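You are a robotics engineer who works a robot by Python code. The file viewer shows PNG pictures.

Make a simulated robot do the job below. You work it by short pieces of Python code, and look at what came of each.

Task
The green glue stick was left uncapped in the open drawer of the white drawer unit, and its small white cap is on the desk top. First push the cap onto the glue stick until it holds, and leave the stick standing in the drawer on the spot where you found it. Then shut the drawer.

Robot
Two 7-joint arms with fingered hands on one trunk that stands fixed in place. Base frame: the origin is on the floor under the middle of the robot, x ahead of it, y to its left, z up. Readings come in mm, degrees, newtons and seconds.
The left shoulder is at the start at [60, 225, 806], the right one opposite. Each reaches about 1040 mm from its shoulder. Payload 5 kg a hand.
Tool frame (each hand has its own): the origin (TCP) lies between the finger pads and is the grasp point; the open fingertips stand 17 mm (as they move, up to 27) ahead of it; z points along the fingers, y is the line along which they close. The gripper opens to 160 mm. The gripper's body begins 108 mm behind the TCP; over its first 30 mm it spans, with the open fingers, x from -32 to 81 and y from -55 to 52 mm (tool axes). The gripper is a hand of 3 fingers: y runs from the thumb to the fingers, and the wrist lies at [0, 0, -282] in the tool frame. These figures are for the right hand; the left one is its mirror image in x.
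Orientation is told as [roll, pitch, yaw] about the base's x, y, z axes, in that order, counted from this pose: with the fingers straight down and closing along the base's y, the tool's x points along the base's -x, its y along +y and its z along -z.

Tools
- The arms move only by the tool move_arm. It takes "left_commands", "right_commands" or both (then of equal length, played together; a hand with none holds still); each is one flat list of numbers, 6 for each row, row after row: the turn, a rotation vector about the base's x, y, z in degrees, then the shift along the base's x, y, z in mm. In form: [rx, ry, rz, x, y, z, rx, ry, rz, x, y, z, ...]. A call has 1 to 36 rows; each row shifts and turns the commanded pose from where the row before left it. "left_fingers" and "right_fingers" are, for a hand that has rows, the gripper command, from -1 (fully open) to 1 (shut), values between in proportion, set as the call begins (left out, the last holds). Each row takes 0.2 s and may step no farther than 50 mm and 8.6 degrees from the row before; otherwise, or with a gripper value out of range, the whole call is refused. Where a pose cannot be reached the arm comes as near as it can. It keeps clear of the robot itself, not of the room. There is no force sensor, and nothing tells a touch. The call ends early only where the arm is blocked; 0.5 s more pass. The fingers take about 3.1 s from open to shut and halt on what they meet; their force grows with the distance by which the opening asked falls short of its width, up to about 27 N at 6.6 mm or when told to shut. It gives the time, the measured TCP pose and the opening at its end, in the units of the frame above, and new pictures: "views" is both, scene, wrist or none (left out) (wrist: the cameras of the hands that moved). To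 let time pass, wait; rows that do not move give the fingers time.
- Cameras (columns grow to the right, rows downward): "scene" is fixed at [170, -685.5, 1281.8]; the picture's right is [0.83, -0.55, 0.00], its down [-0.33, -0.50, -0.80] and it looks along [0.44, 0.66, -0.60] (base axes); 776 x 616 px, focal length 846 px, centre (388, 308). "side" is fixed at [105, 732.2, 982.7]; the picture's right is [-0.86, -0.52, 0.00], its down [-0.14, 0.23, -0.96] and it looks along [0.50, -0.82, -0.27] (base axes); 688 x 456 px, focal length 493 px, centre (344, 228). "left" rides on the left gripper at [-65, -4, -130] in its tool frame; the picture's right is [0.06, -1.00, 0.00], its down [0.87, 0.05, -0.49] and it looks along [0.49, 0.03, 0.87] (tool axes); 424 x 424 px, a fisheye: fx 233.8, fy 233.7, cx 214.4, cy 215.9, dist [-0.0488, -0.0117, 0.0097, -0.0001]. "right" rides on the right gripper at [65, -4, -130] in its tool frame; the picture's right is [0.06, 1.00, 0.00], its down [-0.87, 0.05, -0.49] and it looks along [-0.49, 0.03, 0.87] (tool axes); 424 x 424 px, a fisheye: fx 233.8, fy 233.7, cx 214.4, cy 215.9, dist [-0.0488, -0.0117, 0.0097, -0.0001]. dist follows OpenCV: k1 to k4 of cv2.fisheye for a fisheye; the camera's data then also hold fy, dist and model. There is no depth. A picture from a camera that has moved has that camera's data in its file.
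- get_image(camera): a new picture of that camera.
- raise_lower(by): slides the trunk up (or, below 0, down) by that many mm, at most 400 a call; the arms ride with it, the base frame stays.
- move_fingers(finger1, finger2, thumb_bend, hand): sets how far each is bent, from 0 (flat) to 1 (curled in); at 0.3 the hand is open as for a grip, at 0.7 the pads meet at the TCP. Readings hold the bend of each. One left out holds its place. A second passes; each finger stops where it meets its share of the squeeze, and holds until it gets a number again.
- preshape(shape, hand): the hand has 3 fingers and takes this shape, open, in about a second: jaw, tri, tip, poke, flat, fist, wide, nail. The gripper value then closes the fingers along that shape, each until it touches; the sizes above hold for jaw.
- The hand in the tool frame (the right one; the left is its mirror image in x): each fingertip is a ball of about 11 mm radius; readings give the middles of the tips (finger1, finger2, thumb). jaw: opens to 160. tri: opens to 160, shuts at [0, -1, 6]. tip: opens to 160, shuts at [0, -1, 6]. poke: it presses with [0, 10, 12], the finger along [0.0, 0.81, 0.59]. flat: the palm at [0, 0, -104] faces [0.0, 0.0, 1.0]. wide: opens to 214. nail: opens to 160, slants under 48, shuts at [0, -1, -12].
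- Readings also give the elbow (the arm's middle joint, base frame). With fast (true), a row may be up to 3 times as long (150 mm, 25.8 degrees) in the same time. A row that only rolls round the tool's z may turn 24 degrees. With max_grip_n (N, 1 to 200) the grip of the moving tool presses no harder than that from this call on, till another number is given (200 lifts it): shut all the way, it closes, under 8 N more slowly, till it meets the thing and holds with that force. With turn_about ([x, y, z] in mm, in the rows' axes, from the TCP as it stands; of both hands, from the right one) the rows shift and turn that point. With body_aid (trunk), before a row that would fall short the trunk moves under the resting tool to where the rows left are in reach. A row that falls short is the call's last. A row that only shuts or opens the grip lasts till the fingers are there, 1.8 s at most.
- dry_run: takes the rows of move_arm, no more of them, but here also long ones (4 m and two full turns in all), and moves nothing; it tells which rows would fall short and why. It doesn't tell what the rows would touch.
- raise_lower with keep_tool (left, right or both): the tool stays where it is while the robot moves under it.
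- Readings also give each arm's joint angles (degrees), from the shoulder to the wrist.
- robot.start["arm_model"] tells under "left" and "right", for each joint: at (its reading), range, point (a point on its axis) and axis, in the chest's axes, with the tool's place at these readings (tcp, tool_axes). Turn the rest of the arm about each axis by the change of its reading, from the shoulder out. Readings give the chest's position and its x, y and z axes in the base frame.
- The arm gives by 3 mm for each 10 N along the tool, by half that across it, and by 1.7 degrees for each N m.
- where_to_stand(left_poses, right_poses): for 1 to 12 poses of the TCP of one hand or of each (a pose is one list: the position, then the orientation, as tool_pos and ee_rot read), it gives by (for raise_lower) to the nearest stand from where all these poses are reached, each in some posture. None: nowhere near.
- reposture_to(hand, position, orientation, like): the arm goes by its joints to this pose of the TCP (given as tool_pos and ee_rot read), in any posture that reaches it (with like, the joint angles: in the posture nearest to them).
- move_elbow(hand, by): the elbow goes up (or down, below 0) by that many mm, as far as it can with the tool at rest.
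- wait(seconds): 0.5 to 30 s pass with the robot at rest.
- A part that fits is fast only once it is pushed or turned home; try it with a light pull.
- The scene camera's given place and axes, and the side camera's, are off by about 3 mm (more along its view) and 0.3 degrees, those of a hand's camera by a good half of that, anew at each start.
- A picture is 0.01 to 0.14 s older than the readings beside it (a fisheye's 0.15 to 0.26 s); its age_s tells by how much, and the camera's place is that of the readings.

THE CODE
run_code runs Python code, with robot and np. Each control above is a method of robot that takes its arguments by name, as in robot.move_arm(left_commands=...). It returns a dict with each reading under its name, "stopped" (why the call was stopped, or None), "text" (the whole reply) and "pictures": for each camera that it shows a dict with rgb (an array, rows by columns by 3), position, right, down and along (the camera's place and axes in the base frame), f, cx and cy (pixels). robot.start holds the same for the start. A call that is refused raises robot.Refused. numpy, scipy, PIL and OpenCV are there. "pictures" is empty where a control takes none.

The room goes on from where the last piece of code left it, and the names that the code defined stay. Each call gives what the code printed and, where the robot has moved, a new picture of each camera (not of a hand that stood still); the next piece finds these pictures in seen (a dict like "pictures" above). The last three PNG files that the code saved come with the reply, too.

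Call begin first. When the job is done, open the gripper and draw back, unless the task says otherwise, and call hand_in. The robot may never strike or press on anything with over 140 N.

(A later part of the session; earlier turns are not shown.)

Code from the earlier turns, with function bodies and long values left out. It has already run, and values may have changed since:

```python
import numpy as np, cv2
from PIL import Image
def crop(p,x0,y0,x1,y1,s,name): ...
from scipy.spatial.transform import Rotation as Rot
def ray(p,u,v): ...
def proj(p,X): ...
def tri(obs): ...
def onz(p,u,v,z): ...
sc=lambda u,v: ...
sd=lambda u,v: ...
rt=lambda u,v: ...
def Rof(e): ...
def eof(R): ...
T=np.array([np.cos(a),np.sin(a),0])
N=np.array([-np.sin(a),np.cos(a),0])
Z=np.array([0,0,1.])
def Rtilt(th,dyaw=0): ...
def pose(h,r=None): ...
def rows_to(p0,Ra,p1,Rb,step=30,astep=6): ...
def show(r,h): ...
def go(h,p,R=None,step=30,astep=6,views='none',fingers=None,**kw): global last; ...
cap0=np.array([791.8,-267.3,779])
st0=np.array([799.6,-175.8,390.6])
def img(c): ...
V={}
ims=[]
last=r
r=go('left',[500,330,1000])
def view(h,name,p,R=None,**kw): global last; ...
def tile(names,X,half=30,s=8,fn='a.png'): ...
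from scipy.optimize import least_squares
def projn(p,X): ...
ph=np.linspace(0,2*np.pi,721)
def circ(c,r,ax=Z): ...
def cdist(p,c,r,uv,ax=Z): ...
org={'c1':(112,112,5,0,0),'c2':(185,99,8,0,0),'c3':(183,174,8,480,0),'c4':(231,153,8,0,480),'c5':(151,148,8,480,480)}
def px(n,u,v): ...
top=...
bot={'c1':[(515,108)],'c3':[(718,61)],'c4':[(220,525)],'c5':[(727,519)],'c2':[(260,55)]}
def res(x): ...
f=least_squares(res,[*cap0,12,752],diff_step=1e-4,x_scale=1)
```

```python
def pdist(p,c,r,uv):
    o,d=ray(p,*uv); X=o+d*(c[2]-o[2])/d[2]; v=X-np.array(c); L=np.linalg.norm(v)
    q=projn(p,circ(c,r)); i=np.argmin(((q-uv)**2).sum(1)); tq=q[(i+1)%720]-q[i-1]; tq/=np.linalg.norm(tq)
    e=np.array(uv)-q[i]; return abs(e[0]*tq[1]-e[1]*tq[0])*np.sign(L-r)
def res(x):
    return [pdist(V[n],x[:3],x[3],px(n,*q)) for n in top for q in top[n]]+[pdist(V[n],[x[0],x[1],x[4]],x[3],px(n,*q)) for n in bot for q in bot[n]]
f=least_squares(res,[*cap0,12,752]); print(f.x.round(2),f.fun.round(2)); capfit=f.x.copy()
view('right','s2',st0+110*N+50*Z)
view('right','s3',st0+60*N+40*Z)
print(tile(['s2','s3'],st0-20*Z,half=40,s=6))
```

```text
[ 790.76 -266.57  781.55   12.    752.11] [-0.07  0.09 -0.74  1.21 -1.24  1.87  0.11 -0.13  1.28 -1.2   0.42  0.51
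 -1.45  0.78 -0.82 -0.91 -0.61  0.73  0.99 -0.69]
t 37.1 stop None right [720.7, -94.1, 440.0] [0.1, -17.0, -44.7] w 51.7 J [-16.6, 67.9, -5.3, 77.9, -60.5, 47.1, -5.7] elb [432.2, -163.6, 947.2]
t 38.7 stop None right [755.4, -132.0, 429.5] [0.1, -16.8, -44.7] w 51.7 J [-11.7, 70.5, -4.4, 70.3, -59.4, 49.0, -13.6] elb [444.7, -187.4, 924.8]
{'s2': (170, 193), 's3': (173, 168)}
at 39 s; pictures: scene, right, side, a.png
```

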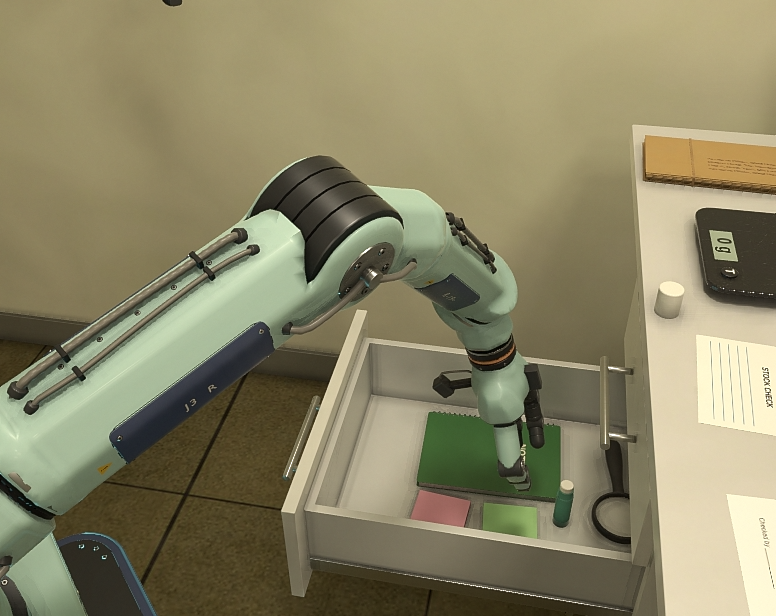

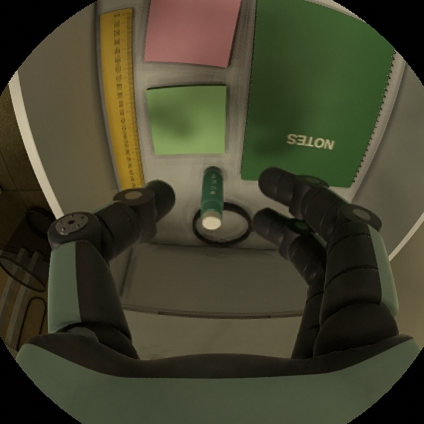

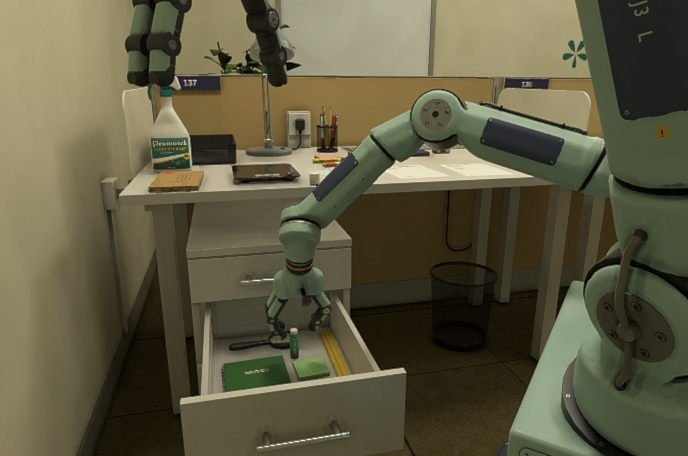

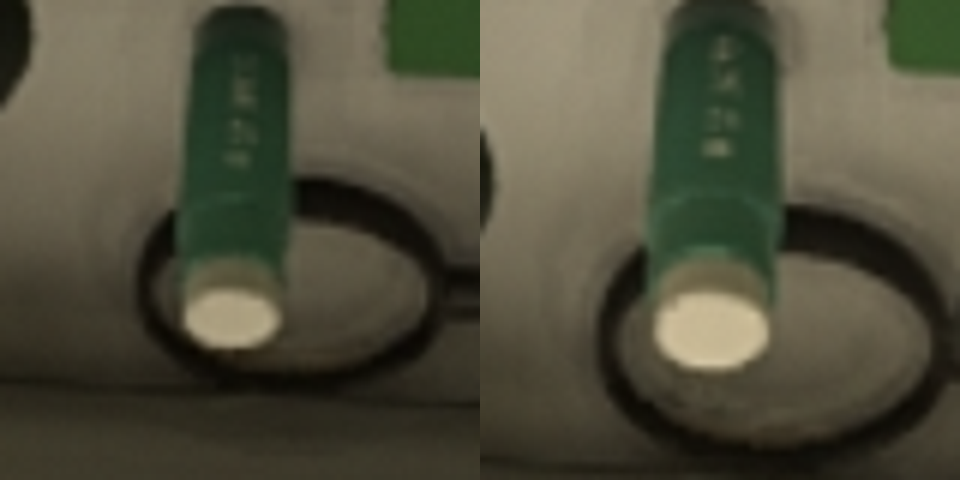

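```python
view('right','s4',st0+30*N+35*Z)
view('right','s5',st0+5*N+32*Z)
V['sc5']=img('scene')
o=tile(['s4','s5'],st0-15*Z,half=40,s=7); print(o)
crop(V['sc5'],440,300,700,560,4,'b.png')
```

```text
t 40.3 stop None right [775.6, -153.5, 425.9] [0.0, -16.9, -44.7] w 51.7 J [-9.1, 72.4, -3.7, 64.9, -58.7, 50.9, -18.8] elb [449.8, -195.5, 907.5]
t 41.7 stop None right [794.6, -170.4, 422.0] [0.1, -17.1, -44.7] w 51.7 J [-6.9, 74.3, -3.1, 59.4, -58.0, 53.0, -23.7] elb [454.1, -207.0, 887.0]
{'s4': (174, 150), 's5': (175, 130)}
at 42 s; pictures: scene, right, side, a.png, b.png
```

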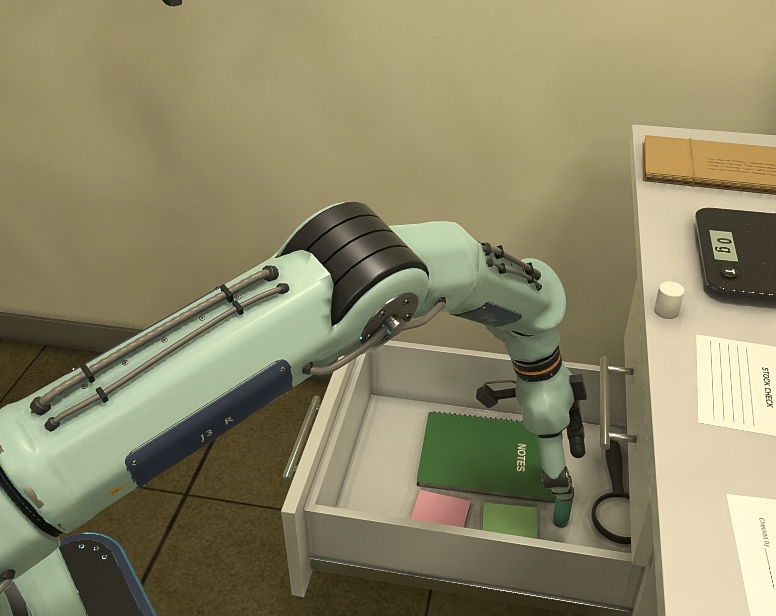

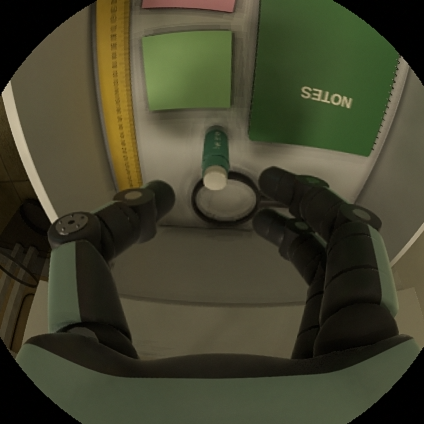

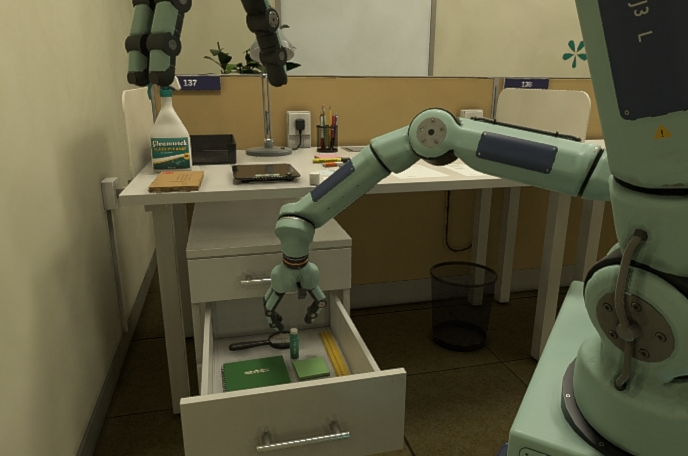

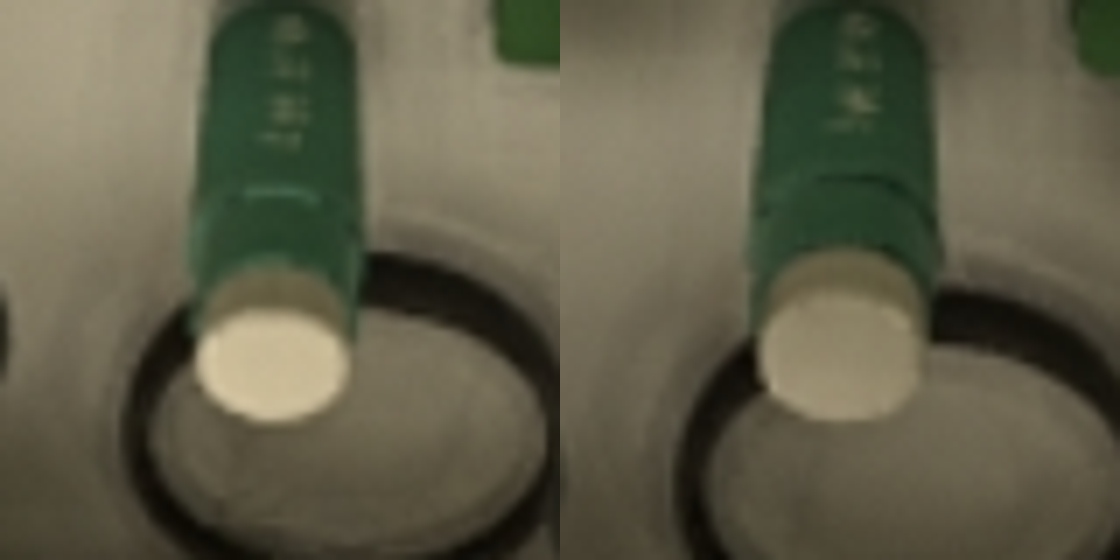

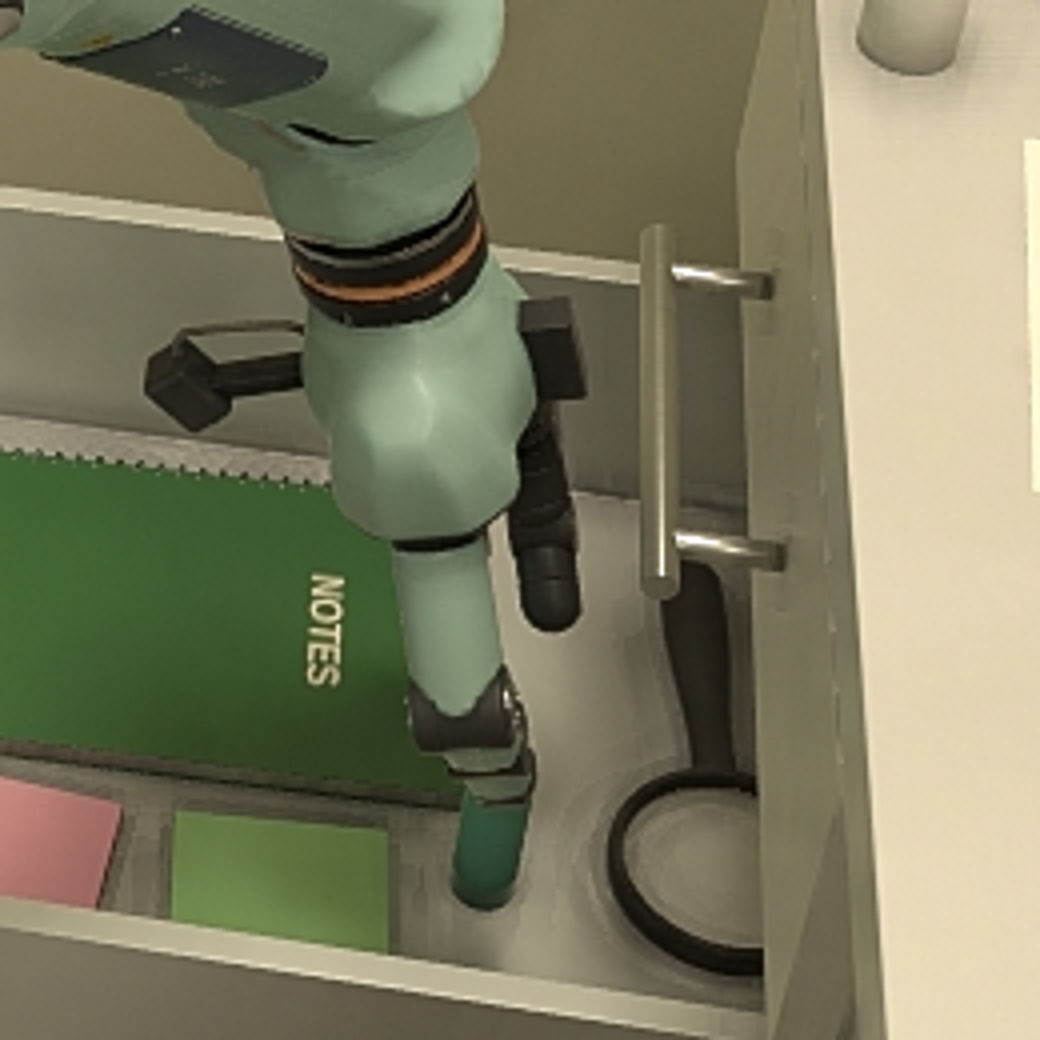

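```python
org.update({'s2':(170,193,6,0,0),'s3':(173,168,6,480,0),'s4':(174,150,7,0,0),'s5':(175,130,7,560,0)})
stop_={'s2':[(183,317),(280,317),(231,287),(231,349)],'s3':[(654,330),(769,330),(711,292),(711,370)],'s4':[(196,365),(349,365),(272,308),(272,423)],'s5':[(759,355),(924,355),(841,290),(841,422)]}
gb={'s2':[(232,255)],'s3':[(712,256)],'s4':[(275,266)],'s5':[(845,248)]}
sh={'s2':[(235,200)],'s3':[(715,190)],'s4':[(277,192),(190,255),(364,255)],'s5':[(847,176),(752,245),(941,250)]}
bs={'s2':[(240,6)]}
def res(x):
    o=[]
    for D,z,r in((stop_,x[2],x[3]),(gb,x[4],x[3]),(sh,x[5],x[6]),(bs,x[7],x[6])):
        o+=[pdist(V[n],[x[0],x[1],z],r,px(n,*q)) for n in D for q in D[n]]
    return o
f=least_squares(res,[*st0,9,382,368,12,313]); print(f.x.round(2),f.fun.round(2)); stfit=f.x.copy()
for n in stop_:
    c=np.mean(stop_[n],0); print(n,onz(V[n],*px(n,*c),stfit[2]), V[n]['tcp'][0], (V[n]['tcp'][1].T@(V[n]['position']-V[n]['tcp'][0])).round(1))
```

```text
[ 799.73 -176.74  389.01    9.1   381.01  368.78   11.08  310.78] [ 1.37 -1.01  0.89  0.17  0.81 -1.06 -0.    0.11  0.25 -0.24 -0.53  0.93
 -1.19  0.53  0.61 -0.79  0.62 -0.23 -0.83  0.51  0.48  0.34 -0.93  0.16
 -0.04  0.2  -1.1   1.08 -0.  ]
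s2 [ 797.9 -177.1  389. ] [720.4 -94.4 440. ] [  65.5   -7.1 -131.3]
s3 [ 798.9 -177.2  389. ] [ 755.4 -132.1  429.5] [  64.9   -5.6 -130.2]
s4 [ 800.  -177.2  389. ] [ 776.9 -153.3  425.4] [  64.1   -4.5 -130.3]
s5 [ 799.4 -175.6  389. ] [ 794.5 -170.4  421.7] [  64.3   -4.6 -130.1]
at 42 s; pictures: none, as the robot has not moved
```

```python
Cn=np.array([[0.06,1.0,0.0],[-0.87,0.05,-0.49],[-0.49,0.03,0.87]]).T
for n in V:
    if 'tcp' in V[n]:
        p,R=V[n]['tcp']; Rc=np.column_stack([V[n]['right'],V[n]['down'],V[n]['along']])
        print(n,(V[n]['position']-p-R@[65,-4,-130]).round(1),(R.T@(V[n]['position']-p)).round(1),Rot.from_matrix(R.T@Rc).as_rotvec(degrees=True).round(2))
for i in range(3):
    r=robot.get_image(camera='right'); print(r['pictures']['right']['position'],r['pictures']['right']['along'],r.get('right_tool_pos'),r.get('right_ee_rot'))
    r=robot.wait(seconds=0.5); print(r['right_tool_pos'],r['right_ee_rot'])
```

```text
c2 [ 0.4  0.6 -1.8] [  65.6   -3.3 -128.3] [-23.77 -22.24  84.39]
c3 [-0.  -2.2 -0.1] [  63.6   -5.6 -129.5] [-23.65 -22.26  84.35]
c4 [-0.9  0.3 -0.6] [  66.    -4.4 -129.7] [-23.67 -22.06  84.29]
c5 [-1.5 -0.1  0.7] [  65.8   -5.1 -131. ] [-23.51 -22.14  84.39]
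s1 [1.5 1.4 0.9] [  64.6   -1.9 -130.8] [-23.47 -22.21  84.37]
s2 [-2.8 -1.6  1.1] [  65.5   -7.1 -131.3] [-23.55 -22.19  84.34]
s3 [-1.1 -1.2  0.2] [  64.9   -5.6 -130.2] [-23.66 -22.17  84.38]
s4 [ 0.2 -0.9  0.6] [  64.1   -4.5 -130.3] [-23.61 -22.19  84.35]
s5 [ 0.1 -0.9  0.3] [  64.3   -4.6 -130.1] [-23.6  -22.09  84.38]
[ 720.3 -103.7  527.1] [ 0.5381 -0.4861 -0.6886] None None
[794.5, -170.4, 421.6] [0.1, -17.1, -44.7]
[ 720.3 -103.7  527.1] [ 0.538  -0.486  -0.6887] None None
[794.5, -170.3, 421.6] [0.1, -17.1, -44.7]
[ 720.3 -103.7  527.1] [ 0.5381 -0.486  -0.6887] None None
[794.5, -170.3, 421.6] [0.1, -17.1, -44.7]
at 44 s; pictures: scene, side
```

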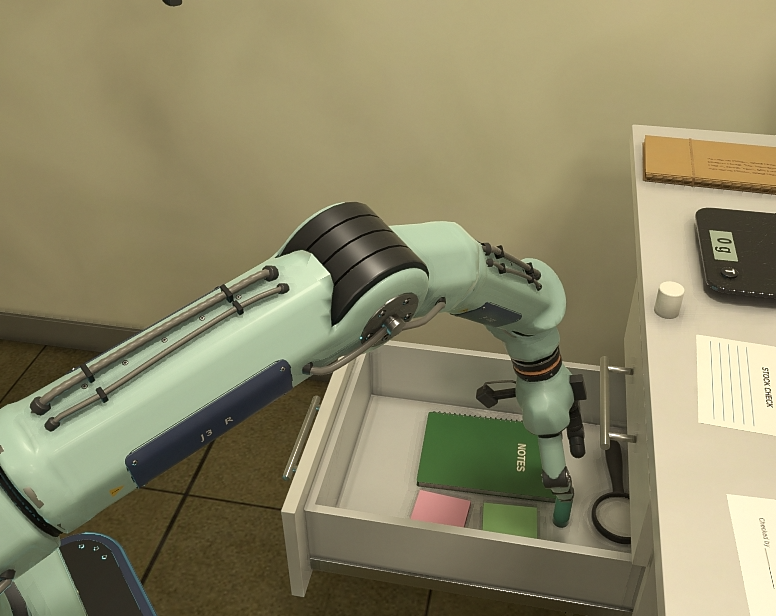

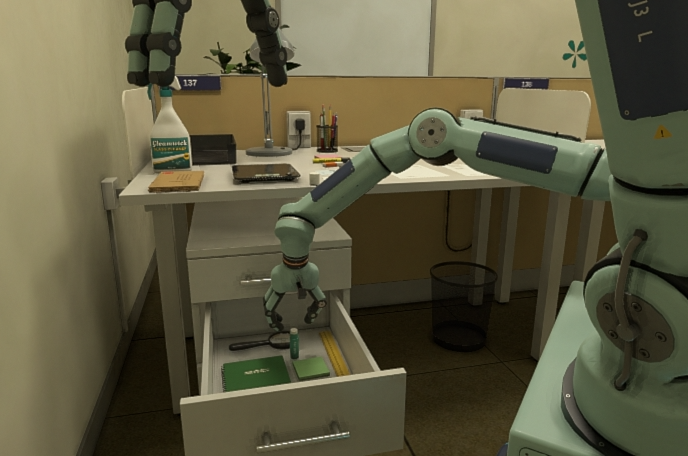

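```python
Rm=Rot.from_matrix([V[n]['tcp'][1].T@np.column_stack([V[n]['right'],V[n]['down'],V[n]['along']]) for n in V if 'tcp' in V[n]]).mean().as_matrix()
def fromtcp(v,w=1.0,off=np.array([65,-4,-130.])):
    p,R=v['tcp']; q=dict(v); Rc=R@Rm
    q['position']=w*(p+R@off)+(1-w)*v['position']
    for i,k in enumerate(('right','down','along')):
        x=w*Rc[:,i]+(1-w)*v[k]; q[k]=x/np.linalg.norm(x)
    return q
V['c1']['tcp']=(np.array([771.7,-245.9,887.8]),Rof([0.1,-16.9,-44.7]))
for w in(0,0.5,1):
    W={n:fromtcp(V[n],w) for n in V if 'tcp' in V[n]}
    def res(x):
        o=[]
        for D,z,r in((stop_,x[2],x[3]),(gb,x[4],x[3]),(sh,x[5],x[6]),(bs,x[7],x[6])):
            o+=[pdist(W[n],[x[0],x[1],z],r,px(n,*q)) for n in D for q in D[n]]
        return o
    f=least_squares(res,[*st0,9,382,368,12,313]); print(w,'stick',f.x.round(2),f.fun.std().round(2))
    def res(x):
        return [pdist(W[n],x[:3],x[3],px(n,*q)) for n in top for q in top[n]]+[pdist(W[n],[x[0],x[1],x[4]],x[3],px(n,*q)) for n in bot for q in bot[n]]
    f=least_squares(res,[*cap0,12,752]); print(w,'cap',f.x.round(2),f.fun.std().round(2))
```

```text
0 stick [ 799.73 -176.74  389.02    9.1   381.02  368.79   11.07  310.79] 0.71
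0 cap [ 790.76 -266.57  781.56   12.    752.11] 0.93
0.5 stick [ 799.55 -175.96  389.26    9.05  381.36  369.2    11.04  311.83] 0.49
0.5 cap [ 791.57 -267.22  780.07   12.15  750.85] 0.57
1 stick [ 799.43 -175.23  389.46    9.02  381.61  369.5    11.01  312.63] 0.45
1 cap [ 792.44 -267.91  778.48   12.33  749.45] 0.5
at 44 s; pictures: none, as the robot has not moved
```

```python
st0=np.array([799.4,-175.3,389.5])
for i,(n_,t_,z_) in enumerate([(5,0,55),(20,0,30),(45,10,30),(70,-10,15),(100,0,10),(130,0,15),(80,0,70)]):
    view('right','t%d'%i,st0+n_*N+t_*T+z_*Z)
from scipy.ndimage import map_coordinates, gaussian_filter
def frame(ax):
    ax=np.array(ax,float);ax=ax/np.linalg.norm(ax);e1=N-ax*(N@ax);e1/=np.linalg.norm(e1);return e1,np.cross(e1,ax),ax
def arc(p,c,r,ax,a0,a1,n):
    # angles from the direction that faces the camera; returns points and tangents
    e1,e2,ax=frame(ax); d=p['position']-c; b=np.arctan2(d@e2,d@e1)+np.radians(np.linspace(a0,a1,n))
    return c+r*(np.outer(np.cos(b),e1)+np.outer(np.sin(b),e2)), -np.outer(np.sin(b),e1)+np.outer(np.cos(b),e2)
def sil(p,c,r,ax,h0,h1,n,side):
    e1,e2,ax=frame(ax); d=p['position']-c; L=np.hypot(d@e1,d@e2); b=np.arctan2(d@e2,d@e1)+side*np.arccos(r/L)
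    return c+r*(np.cos(b)*e1+np.sin(b)*e2)+np.outer(np.linspace(h0,h1,n),ax), np.tile(ax,(n,1))
def edges(p,X,Tg,w=2.0,thr=3):
    q=projn(p,X); t=projn(p,X+0.1*Tg)-q; t/=np.linalg.norm(t,axis=1)[:,None]; nr=np.c_[t[:,1],-t[:,0]]
    s=np.arange(-w-.5,w+.51,0.1); im=p['rgb'].astype(float)
    pts=q[:,None,:]+s[None,:,None]*nr[:,None,:]
    prof=np.stack([sum(map_coordinates(im[...,c],[pts[...,1]+k*t[:,1:2],pts[...,0]+k*t[:,0:1]],order=3) for k in(-.7,0,.7))/3 for c in range(3)],-1)
    g=np.linalg.norm(prof[:,10:]-prof[:,:-10],axis=2)/1.732; i=g.argmax(1); ok=(g.max(1)>thr)&(i>0)&(i<g.shape[1]-1)
    return q+s[5:-5][i][:,None]*nr,nr,ok
def efit(views,model,x0,its=3,w=2.0,thr=3,free=None):
    x=np.array(x0,float); free=list(range(len(x))) if free is None else free
    for it in range(its):
        E=[edges(v,*model(v,x),w=w,thr=thr) for v in views]
        def rs(y,split=False):
            xx=x.copy(); xx[free]=y
            o=[((projn(v,model(v,xx)[0])-e)*nr).sum(1)[ok] for v,(e,nr,ok) in zip(views,E)]
            return o if split else np.concatenate(o)
        f=least_squares(rs,x[free],loss='soft_l1',f_scale=0.3); x[free]=f.x
    return x,rs(f.x,True),E
def cat(L): return np.vstack([a for a,b in L]),np.vstack([b for a,b in L])
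def mstick(v,x):
    c=np.array([x[0],x[1],0]); 
    return cat([arc(v,c+x[2]*Z,x[3],Z,-50,50,8),arc(v,c+x[2]*Z,x[3],Z,110,250,14),arc(v,c+(x[2]-x[5])*Z,x[3],Z,-50,50,8),sil(v,c,x[4],Z,335,362,8,1),sil(v,c,x[4],Z,335,362,8,-1)])
names=['s2','s3','s4','s5']+['t%d'%i for i in range(7)]
W={n:fromtcp(V[n]) for n in names}
x,rs,E=efit([W[n] for n in names],mstick,[*st0,9,11,8]); print(x.round(2),[round(float(np.std(r)),2) for r in rs]); xs=x.copy()
for n in names:
    y,r_,_=efit([W[n]],mstick,xs,free=[0,1]); d=np.r_[y[:2]-xs[:2],0]; print(n,round(d@N,2),round(d@T,2),np.std(r_[0]).round(2))
```

```text
t 44.6 stop None right [794.8, -169.6, 444.4] [0.1, -17.1, -44.7] w 51.7 J [-7.7, 72.0, -3.1, 61.0, -57.8, 54.1, -24.4] elb [453.3, -208.7, 905.3]
t 46.0 stop None right [783.8, -162.1, 420.2] [0.1, -17.2, -44.8] w 51.7 J [-7.6, 73.4, -2.4, 62.8, -60.1, 51.8, -19.8] elb [452.3, -205.0, 896.3]
t 47.4 stop None right [774.2, -137.2, 420.7] [0.1, -17.0, -44.7] w 51.7 J [-9.9, 73.5, -3.0, 64.5, -60.2, 51.5, -16.9] elb [446.9, -187.5, 901.5]
t 49.0 stop None right [741.4, -133.8, 403.7] [0.3, -17.1, -44.7] w 51.7 J [-11.6, 71.6, -5.0, 73.2, -61.5, 45.3, -8.5] elb [443.3, -184.5, 915.7]
t 50.5 stop None right [728.9, -104.1, 399.5] [0.1, -17.1, -44.6] w 51.7 J [-14.4, 72.6, -5.4, 74.4, -61.5, 44.9, -4.8] elb [444.9, -166.2, 916.0]
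t 52.1 stop None right [706.9, -83.6, 403.5] [0.1, -17.1, -44.7] w 51.7 J [-17.4, 71.3, -6.1, 78.5, -61.8, 43.8, -0.5] elb [436.2, -150.1, 931.9]
t 53.9 stop None right [741.5, -116.9, 458.9] [0.1, -16.8, -44.7] w 51.7 J [-14.1, 66.8, -4.2, 74.6, -59.7, 50.0, -11.9] elb [434.2, -179.2, 950.8]
[ 799.82 -176.1   389.      8.86   11.45    8.51] [0.67, 0.45, 0.48, 0.69, 0.35, 0.86, 0.91, 0.82, 0.72, 0.82, 0.42]
s2 0.11 1.17 0.43
s3 -0.18 0.12 0.45
s4 0.22 -0.23 0.39
s5 0.74 0.5 0.22
t0 0.03 0.37 0.23
t1 -1.0 -0.78 0.21
t2 -1.63 -0.11 0.46
t3 0.37 -1.19 0.37
t4 -1.72 0.27 0.41
t5 2.42 -0.68 0.4
t6 0.62 0.11 0.28
at 55 s; pictures: scene, right, side
```

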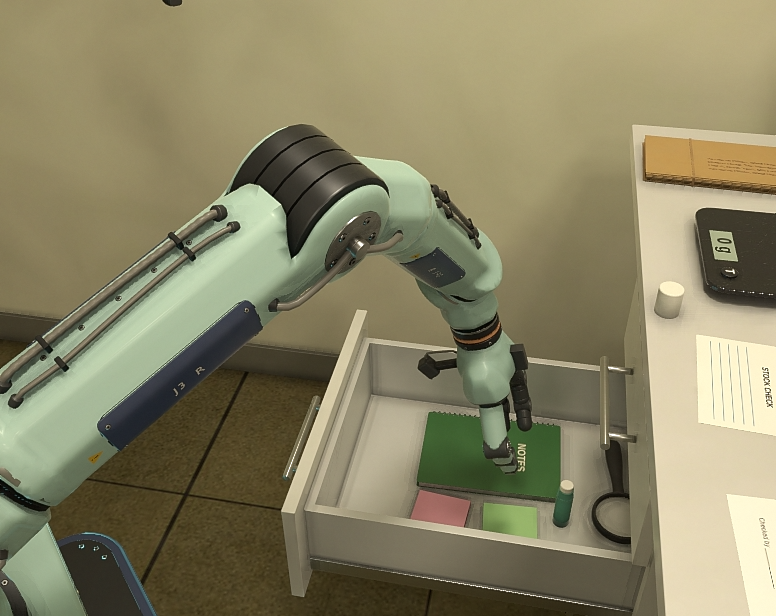

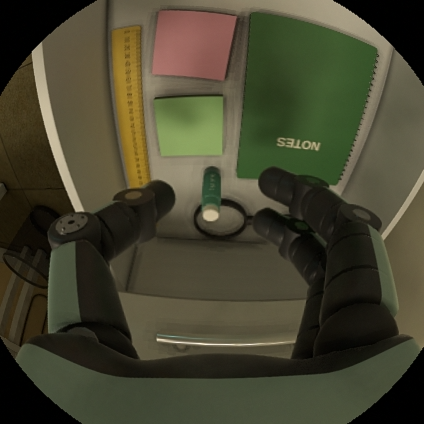

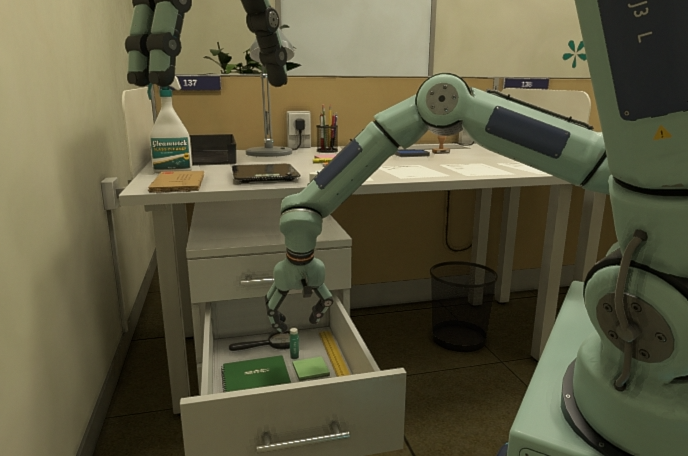

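```python
st0=np.array([799.8,-176.0,389.0]); cap0=np.array([792.2,-267.7,778.5])
Rg=Rtilt(17,20); N2=Rot.from_euler('z',20,degrees=True).apply(N); T2=Rot.from_euler('z',20,degrees=True).apply(T)
go('right',st0+140*N+150*Z)
go('right',st0+140*N+450*Z,Rg)
for i,(n_,t_,z_) in enumerate([(100,0,40),(70,0,30),(50,10,70),(40,0,30),(10,0,70),(-10,0,45),(0,0,30)]):
    view('right','d%d'%i,cap0+n_*N2+t_*T2+z_*Z)
def mcap(v,x):
    # x: centre of top (3), r, height, tilt along N, tilt along T
    c=np.array(x[:3]); ax=Z+x[5]*N+x[6]*T; ax=ax/np.linalg.norm(ax)
    return cat([arc(v,c,x[3],ax,-55,55,12),arc(v,c,x[3],ax,115,245,14),arc(v,c-x[4]*ax,x[3],ax,-55,55,12),sil(v,c,x[3],ax,-x[4]+3,-2,8,1),sil(v,c,x[3],ax,-x[4]+3,-2,8,-1)])
names=['d%d'%i for i in range(7)]
W.update({n:fromtcp(V[n]) for n in names})
x,rs,E=efit([W[n] for n in names],mcap,[*cap0,12.3,28.5,0,0],free=[0,1,2,3,4],its=4,w=2.5); print(x.round(2),[round(float(np.std(r)),2) for r in rs]); xc=x.copy()
def overlay(v,Xs,c,half=35,s=7,pts=None):
    u,vv=proj(v,c); x0,y0=int(round(u))-half,int(round(vv))-half
    im=np.array(Image.fromarray(v['rgb']).crop((x0,y0,x0+2*half,y0+2*half)).resize((2*half*s,2*half*s),Image.BICUBIC))
    for X,col in Xs:
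        for q in projn(v,X): cv2.circle(im,(int(round((q[0]-x0+.5)*s)),int(round((q[1]-y0+.5)*s))),1,col,-1)
    return im
ims=[]
for n in names:
    y,r_,_=efit([W[n]],mcap,xc,free=[0,1]); d=np.r_[y[:2]-xc[:2],0]; print(n,round(d@N2,2),round(d@T2,2),np.std(r_[0]).round(2))
    ims.append(overlay(W[n],[(mcap(W[n],y)[0],(255,0,0))],xc[:3]-12*Z,s=5))
Image.fromarray(np.vstack([np.hstack(ims[1:4]),np.hstack(ims[4:7])])).save('a.png')
```

```text
t 55.9 stop None right [698.3, -76.4, 537.6] [0.1, -17.1, -44.7] w 51.7 J [-20.3, 57.6, -2.9, 84.0, -60.6, 54.4, -8.2] elb [398.8, -172.5, 1020.9]
t 58.3 stop None right [701.3, -77.1, 838.5] [0.1, -17.1, -24.7] w 51.7 J [-24.8, 38.4, 1.8, 69.4, -59.0, 86.2, -56.5] elb [313.6, -209.8, 1121.6]
t 59.8 stop None right [701.2, -223.7, 819.0] [0.1, -17.1, -24.7] w 51.7 J [-12.4, 29.7, 0.7, 79.1, -54.7, 76.3, -63.8] elb [287.2, -290.1, 1133.7]
t 61.4 stop None right [727.6, -237.1, 809.7] [0.0, -16.9, -24.8] w 51.7 J [-10.6, 33.7, 0.3, 73.2, -54.3, 77.1, -67.1] elb [310.4, -289.2, 1117.3]
t 63.0 stop None right [751.7, -236.1, 848.6] [0.0, -17.1, -24.8] w 51.7 J [-12.0, 37.0, -0.5, 61.2, -55.6, 86.7, -74.8] elb [324.8, -272.0, 1107.6]
t 64.6 stop None right [754.8, -249.8, 809.6] [0.0, -17.1, -24.7] w 51.7 J [-8.4, 37.5, 1.9, 65.8, -55.5, 80.4, -71.1] elb [333.2, -284.1, 1096.0]
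t 66.1 stop None right [783.1, -262.0, 849.7] [0.1, -16.9, -24.7] w 51.7 J [-8.9, 43.0, 0.3, 48.8, -57.1, 92.4, -82.6] elb [361.0, -272.0, 1072.1]
t 67.9 stop None right [801.9, -270.1, 823.8] [0.0, -17.0, -24.7] w 51.7 J [-7.4, 46.4, 0.4, 45.9, -56.4, 90.8, -83.1] elb [375.0, -270.7, 1055.4]
t 69.3 stop None right [792.5, -267.3, 809.0] [0.0, -17.1, -24.7] w 51.7 J [-7.1, 43.9, 1.0, 53.0, -55.6, 85.7, -78.5] elb [366.3, -280.4, 1067.1]
[ 793.23 -268.04  777.57   12.27   29.56    0.      0.  ] [0.58, 0.52, 0.63, 0.75, 0.72, 0.79, 0.98]
d0 0.74 0.78 0.38
d1 0.08 -0.44 0.41
d2 -0.09 0.83 0.34
d3 -0.82 -0.59 0.35
d4 0.64 0.05 0.51
d5 0.18 0.08 0.76
d6 -0.26 -0.04 0.68
at 70 s; pictures: scene, right, side, a.png
```

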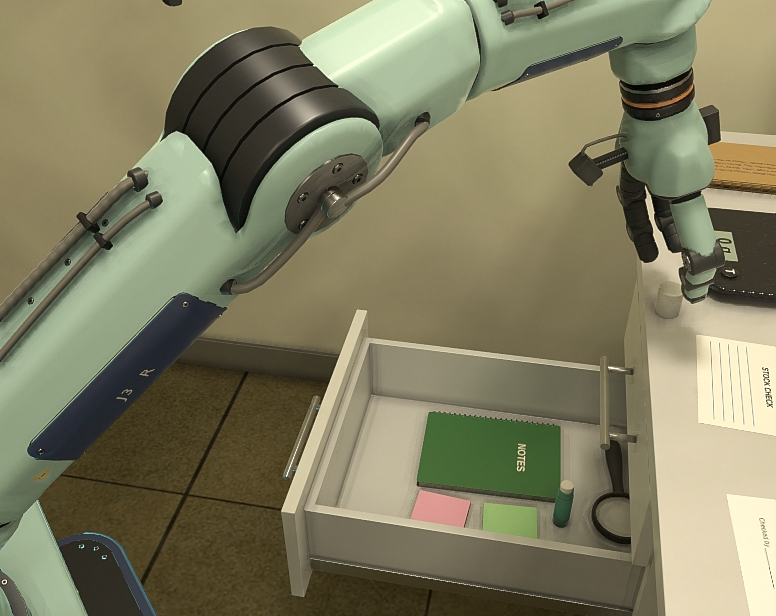

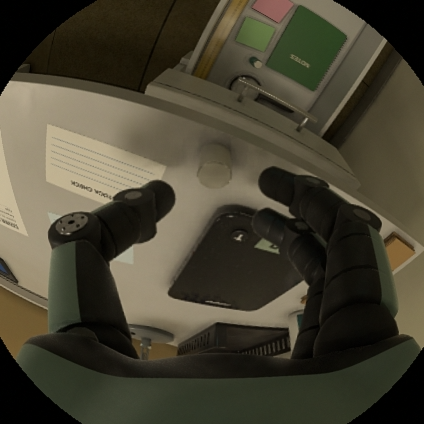

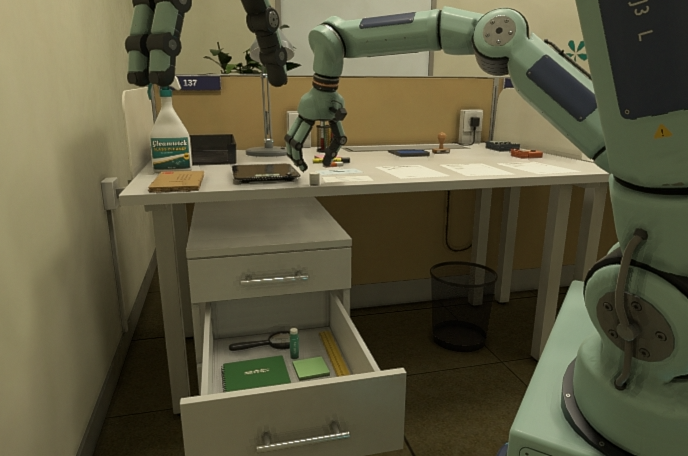

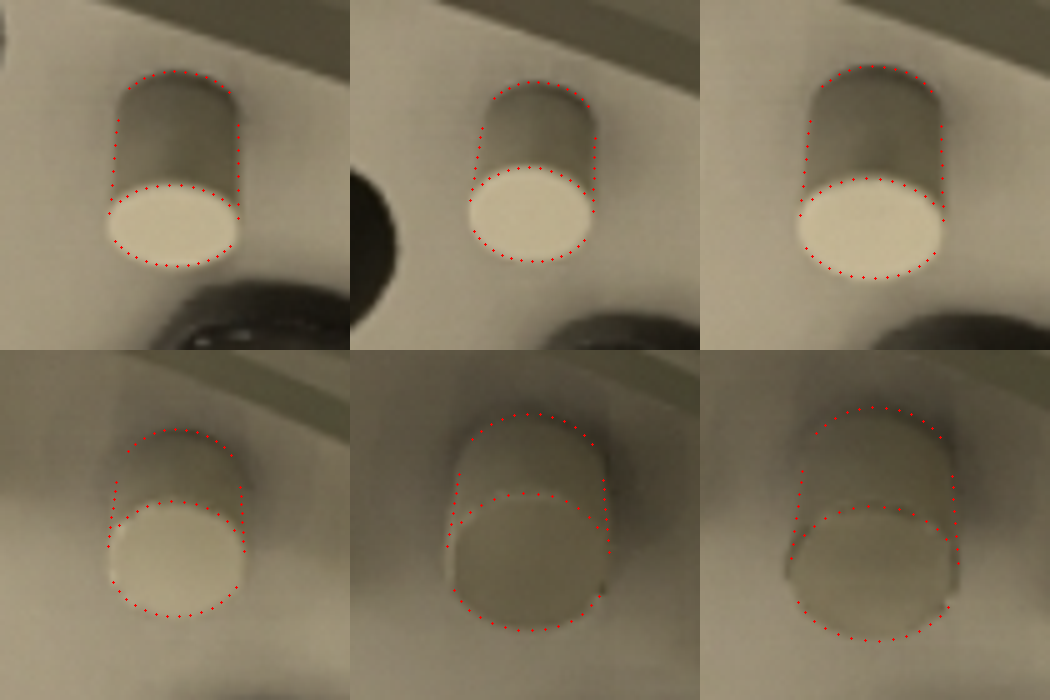

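```python
capc=np.array([793.0,-268.0,768.0])
pg=capc-Rg@np.array([0,1.6,5.5]); print(pg)
go('right',pg+25*Z,fingers=0.5,step=10)
view('right','g0',pg,step=6)
print(last['right_fingertips'])
W['g0']=fromtcp(V['g0'])
y,r_,_=efit([W['g0']],mcap,xc,free=[0,1]); print(y.round(2),np.std(r_[0]))
p,R=pose('right'); print('cap in tool',R.T@(np.array([y[0],y[1],768])-p))
Image.fromarray(overlay(W['g0'],[(mcap(W['g0'],y)[0],(255,0,0))],xc[:3]-12*Z,half=80,s=6)).save('a.png')
crop(img('scene'),600,220,760,350,6,'b.png')
```

```text
[ 790.8691302  -268.7779464   773.25967616]
t 70.9 stop None right [790.8, -269.6, 797.9] [0.0, -17.0, -24.7] w 40.7 J [-6.5, 43.5, 1.2, 55.3, -55.1, 83.4, -76.9] elb [364.6, -280.5, 1066.0]
t 72.4 stop None right [790.0, -267.4, 773.3] [0.0, -17.0, -24.7] w 39.5 J [-5.7, 43.7, 1.5, 58.9, -54.4, 79.0, -73.7] elb [362.6, -285.6, 1064.8]
[[15.1, 29.5, 5.8], [-15.3, 31.1, 6.9], [-0.6, -31.1, 4.0]]
[ 793.46 -268.82  777.57   12.27   29.56    0.      0.  ] 0.8852481260859449
cap in tool [-1.85712891  0.25833729  5.79624007]
at 73 s; pictures: scene, right, side, a.png, b.png
```

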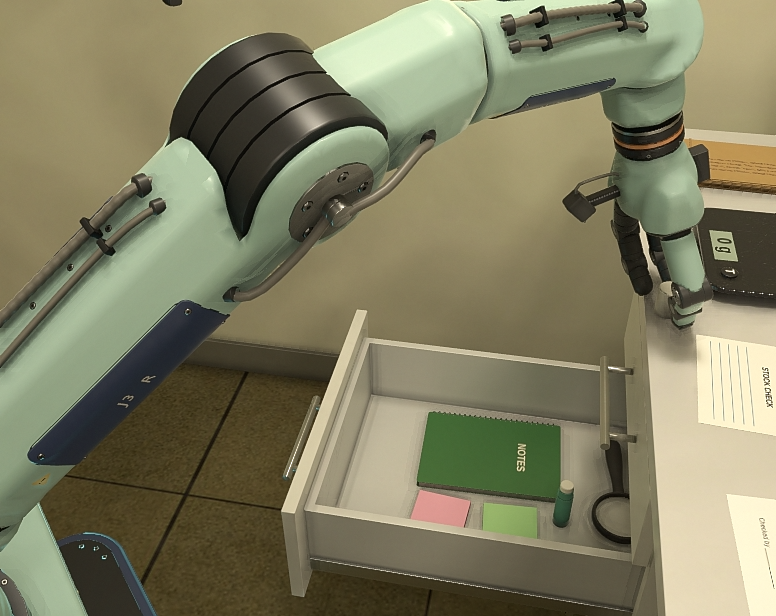

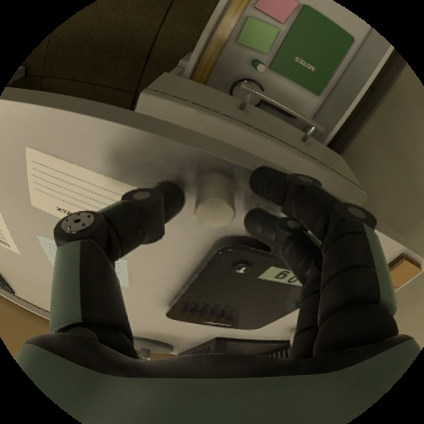

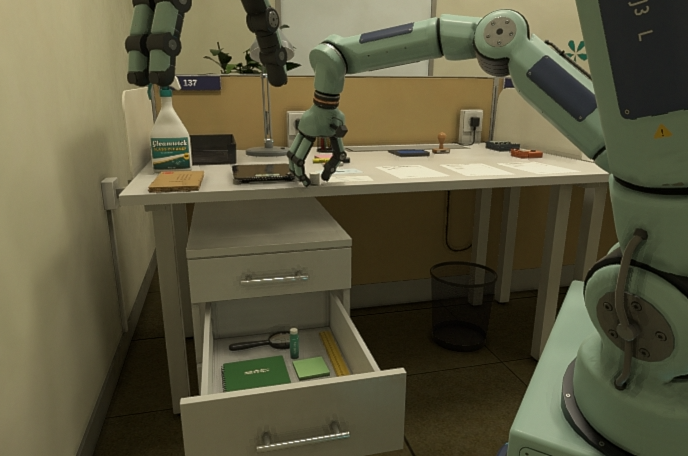

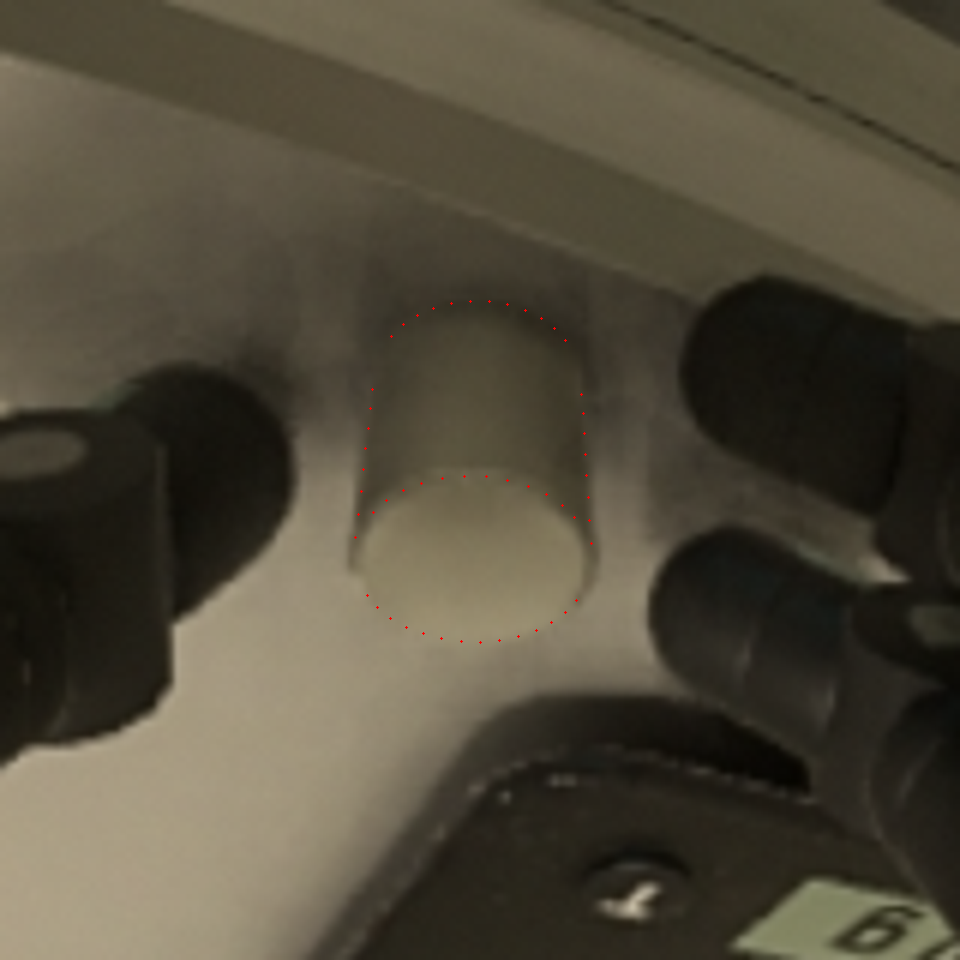

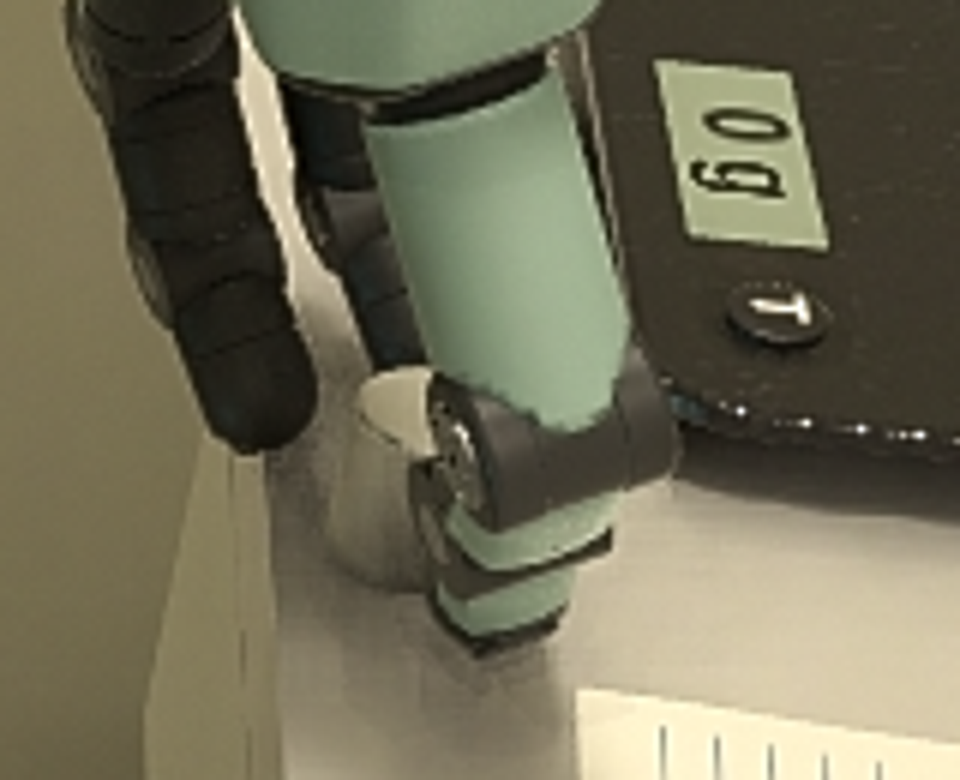

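```python
def ball(v,c,r=11):
    d=c-v['position']; L=np.linalg.norm(d); return circ(c-d/L*r*r/L,r*np.sqrt(1-r*r/L/L),d)[::12]
p,R=V['g0']['tcp']
tips=[np.array(t) for t in([15,30.1,6.2],[-15,30.1,6.4],[0,-31.5,4.7])]
Image.fromarray(overlay(W['g0'],[(ball(W['g0'],p+R@t),(255,0,0)) for t in tips],xc[:3]-12*Z,half=80,s=6)).save('a.png')
```

```text
at 73 s; pictures: a.png
```

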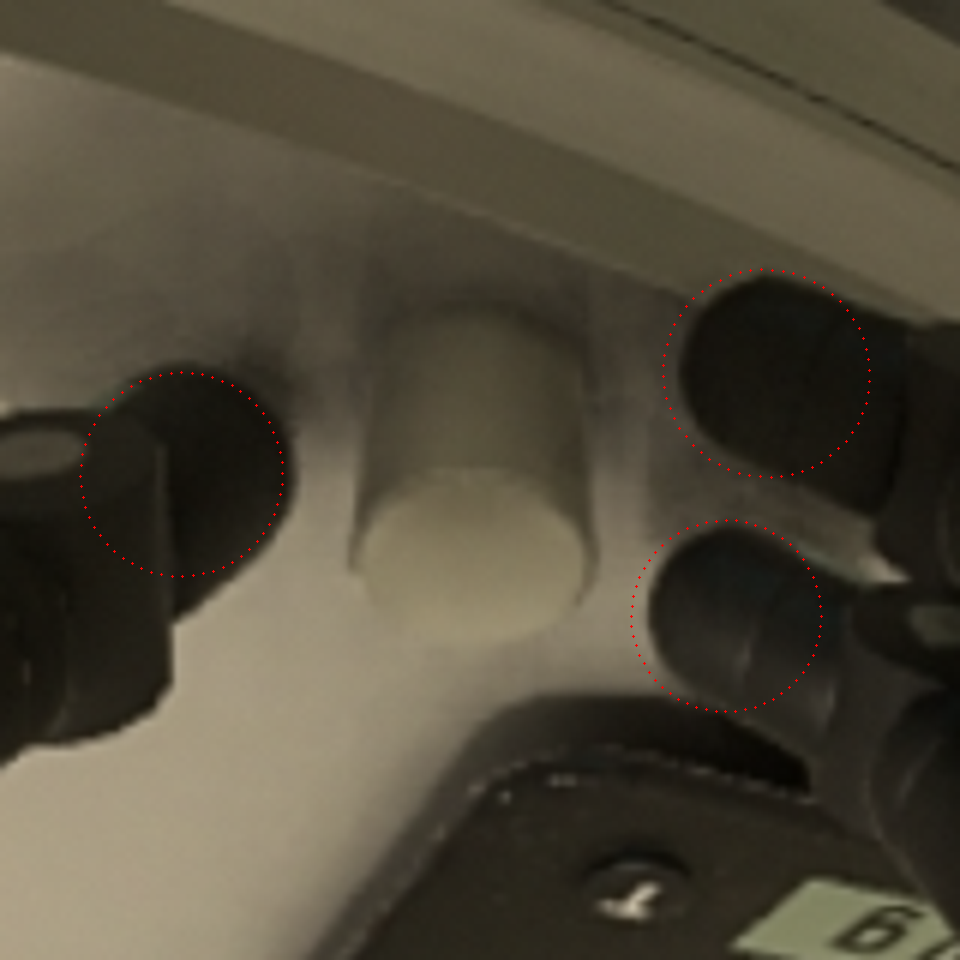

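```python
pg=pg-1.7*N2-2.5*T2
view('right','g1',pg,fingers=0.6)
W['g1']=fromtcp(V['g1'])
y,r_,_=efit([W['g1']],mcap,xc,free=[0,1]); print(y.round(2),np.std(r_[0]))
p,R=pose('right'); print('cap in tool',R.T@(np.array([y[0],y[1],768])-p))
i1=overlay(W['g1'],[(mcap(W['g1'],y)[0],(255,0,0))],xc[:3]-12*Z,half=50,s=6)
r=robot.move_arm(right_commands=[0.]*6*10,right_fingers=1,max_grip_n=5); last=robot.wait(seconds=1.5); show(last,'right'); print(last['right_fingertips'],last['right_bend'])
V['g2']=img('right'); V['g2']['tcp']=pose('right'); W['g2']=fromtcp(V['g2'])
i2=overlay(W['g1']|{'rgb':V['g2']['rgb']},[(mcap(W['g1'],y)[0],(255,0,0))],xc[:3]-12*Z,half=50,s=6)
Image.fromarray(np.hstack([i1,i2])).save('a.png')
crop(img('scene'),600,220,760,350,6,'b.png')
```

```text
t 73.8 stop None right [789.9, -270.5, 772.7] [0.0, -17.0, -24.7] w 31.9 J [-5.4, 43.6, 1.5, 58.9, -54.2, 78.9, -74.1] elb [362.7, -288.4, 1064.1]
[ 794.08 -267.46  777.57   12.27   29.56    0.      0.  ] 0.8270287081955001
cap in tool [-1.35557287  3.86530685  5.23137649]
t 79.2 stop None right [790.2, -269.5, 772.9] [0.1, -17.1, -24.8] w 15.2 J [-5.4, 43.6, 1.5, 58.8, -54.2, 79.0, -74.1] elb [365.1, -287.6, 1065.1]
[[14.4, 17.9, 6.6], [-14.6, 17.7, 6.7], [0.5, -19.0, 4.4]] [0.66, 0.66, 0.66]
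at 79 s; pictures: scene, right, side, a.png, b.png
```

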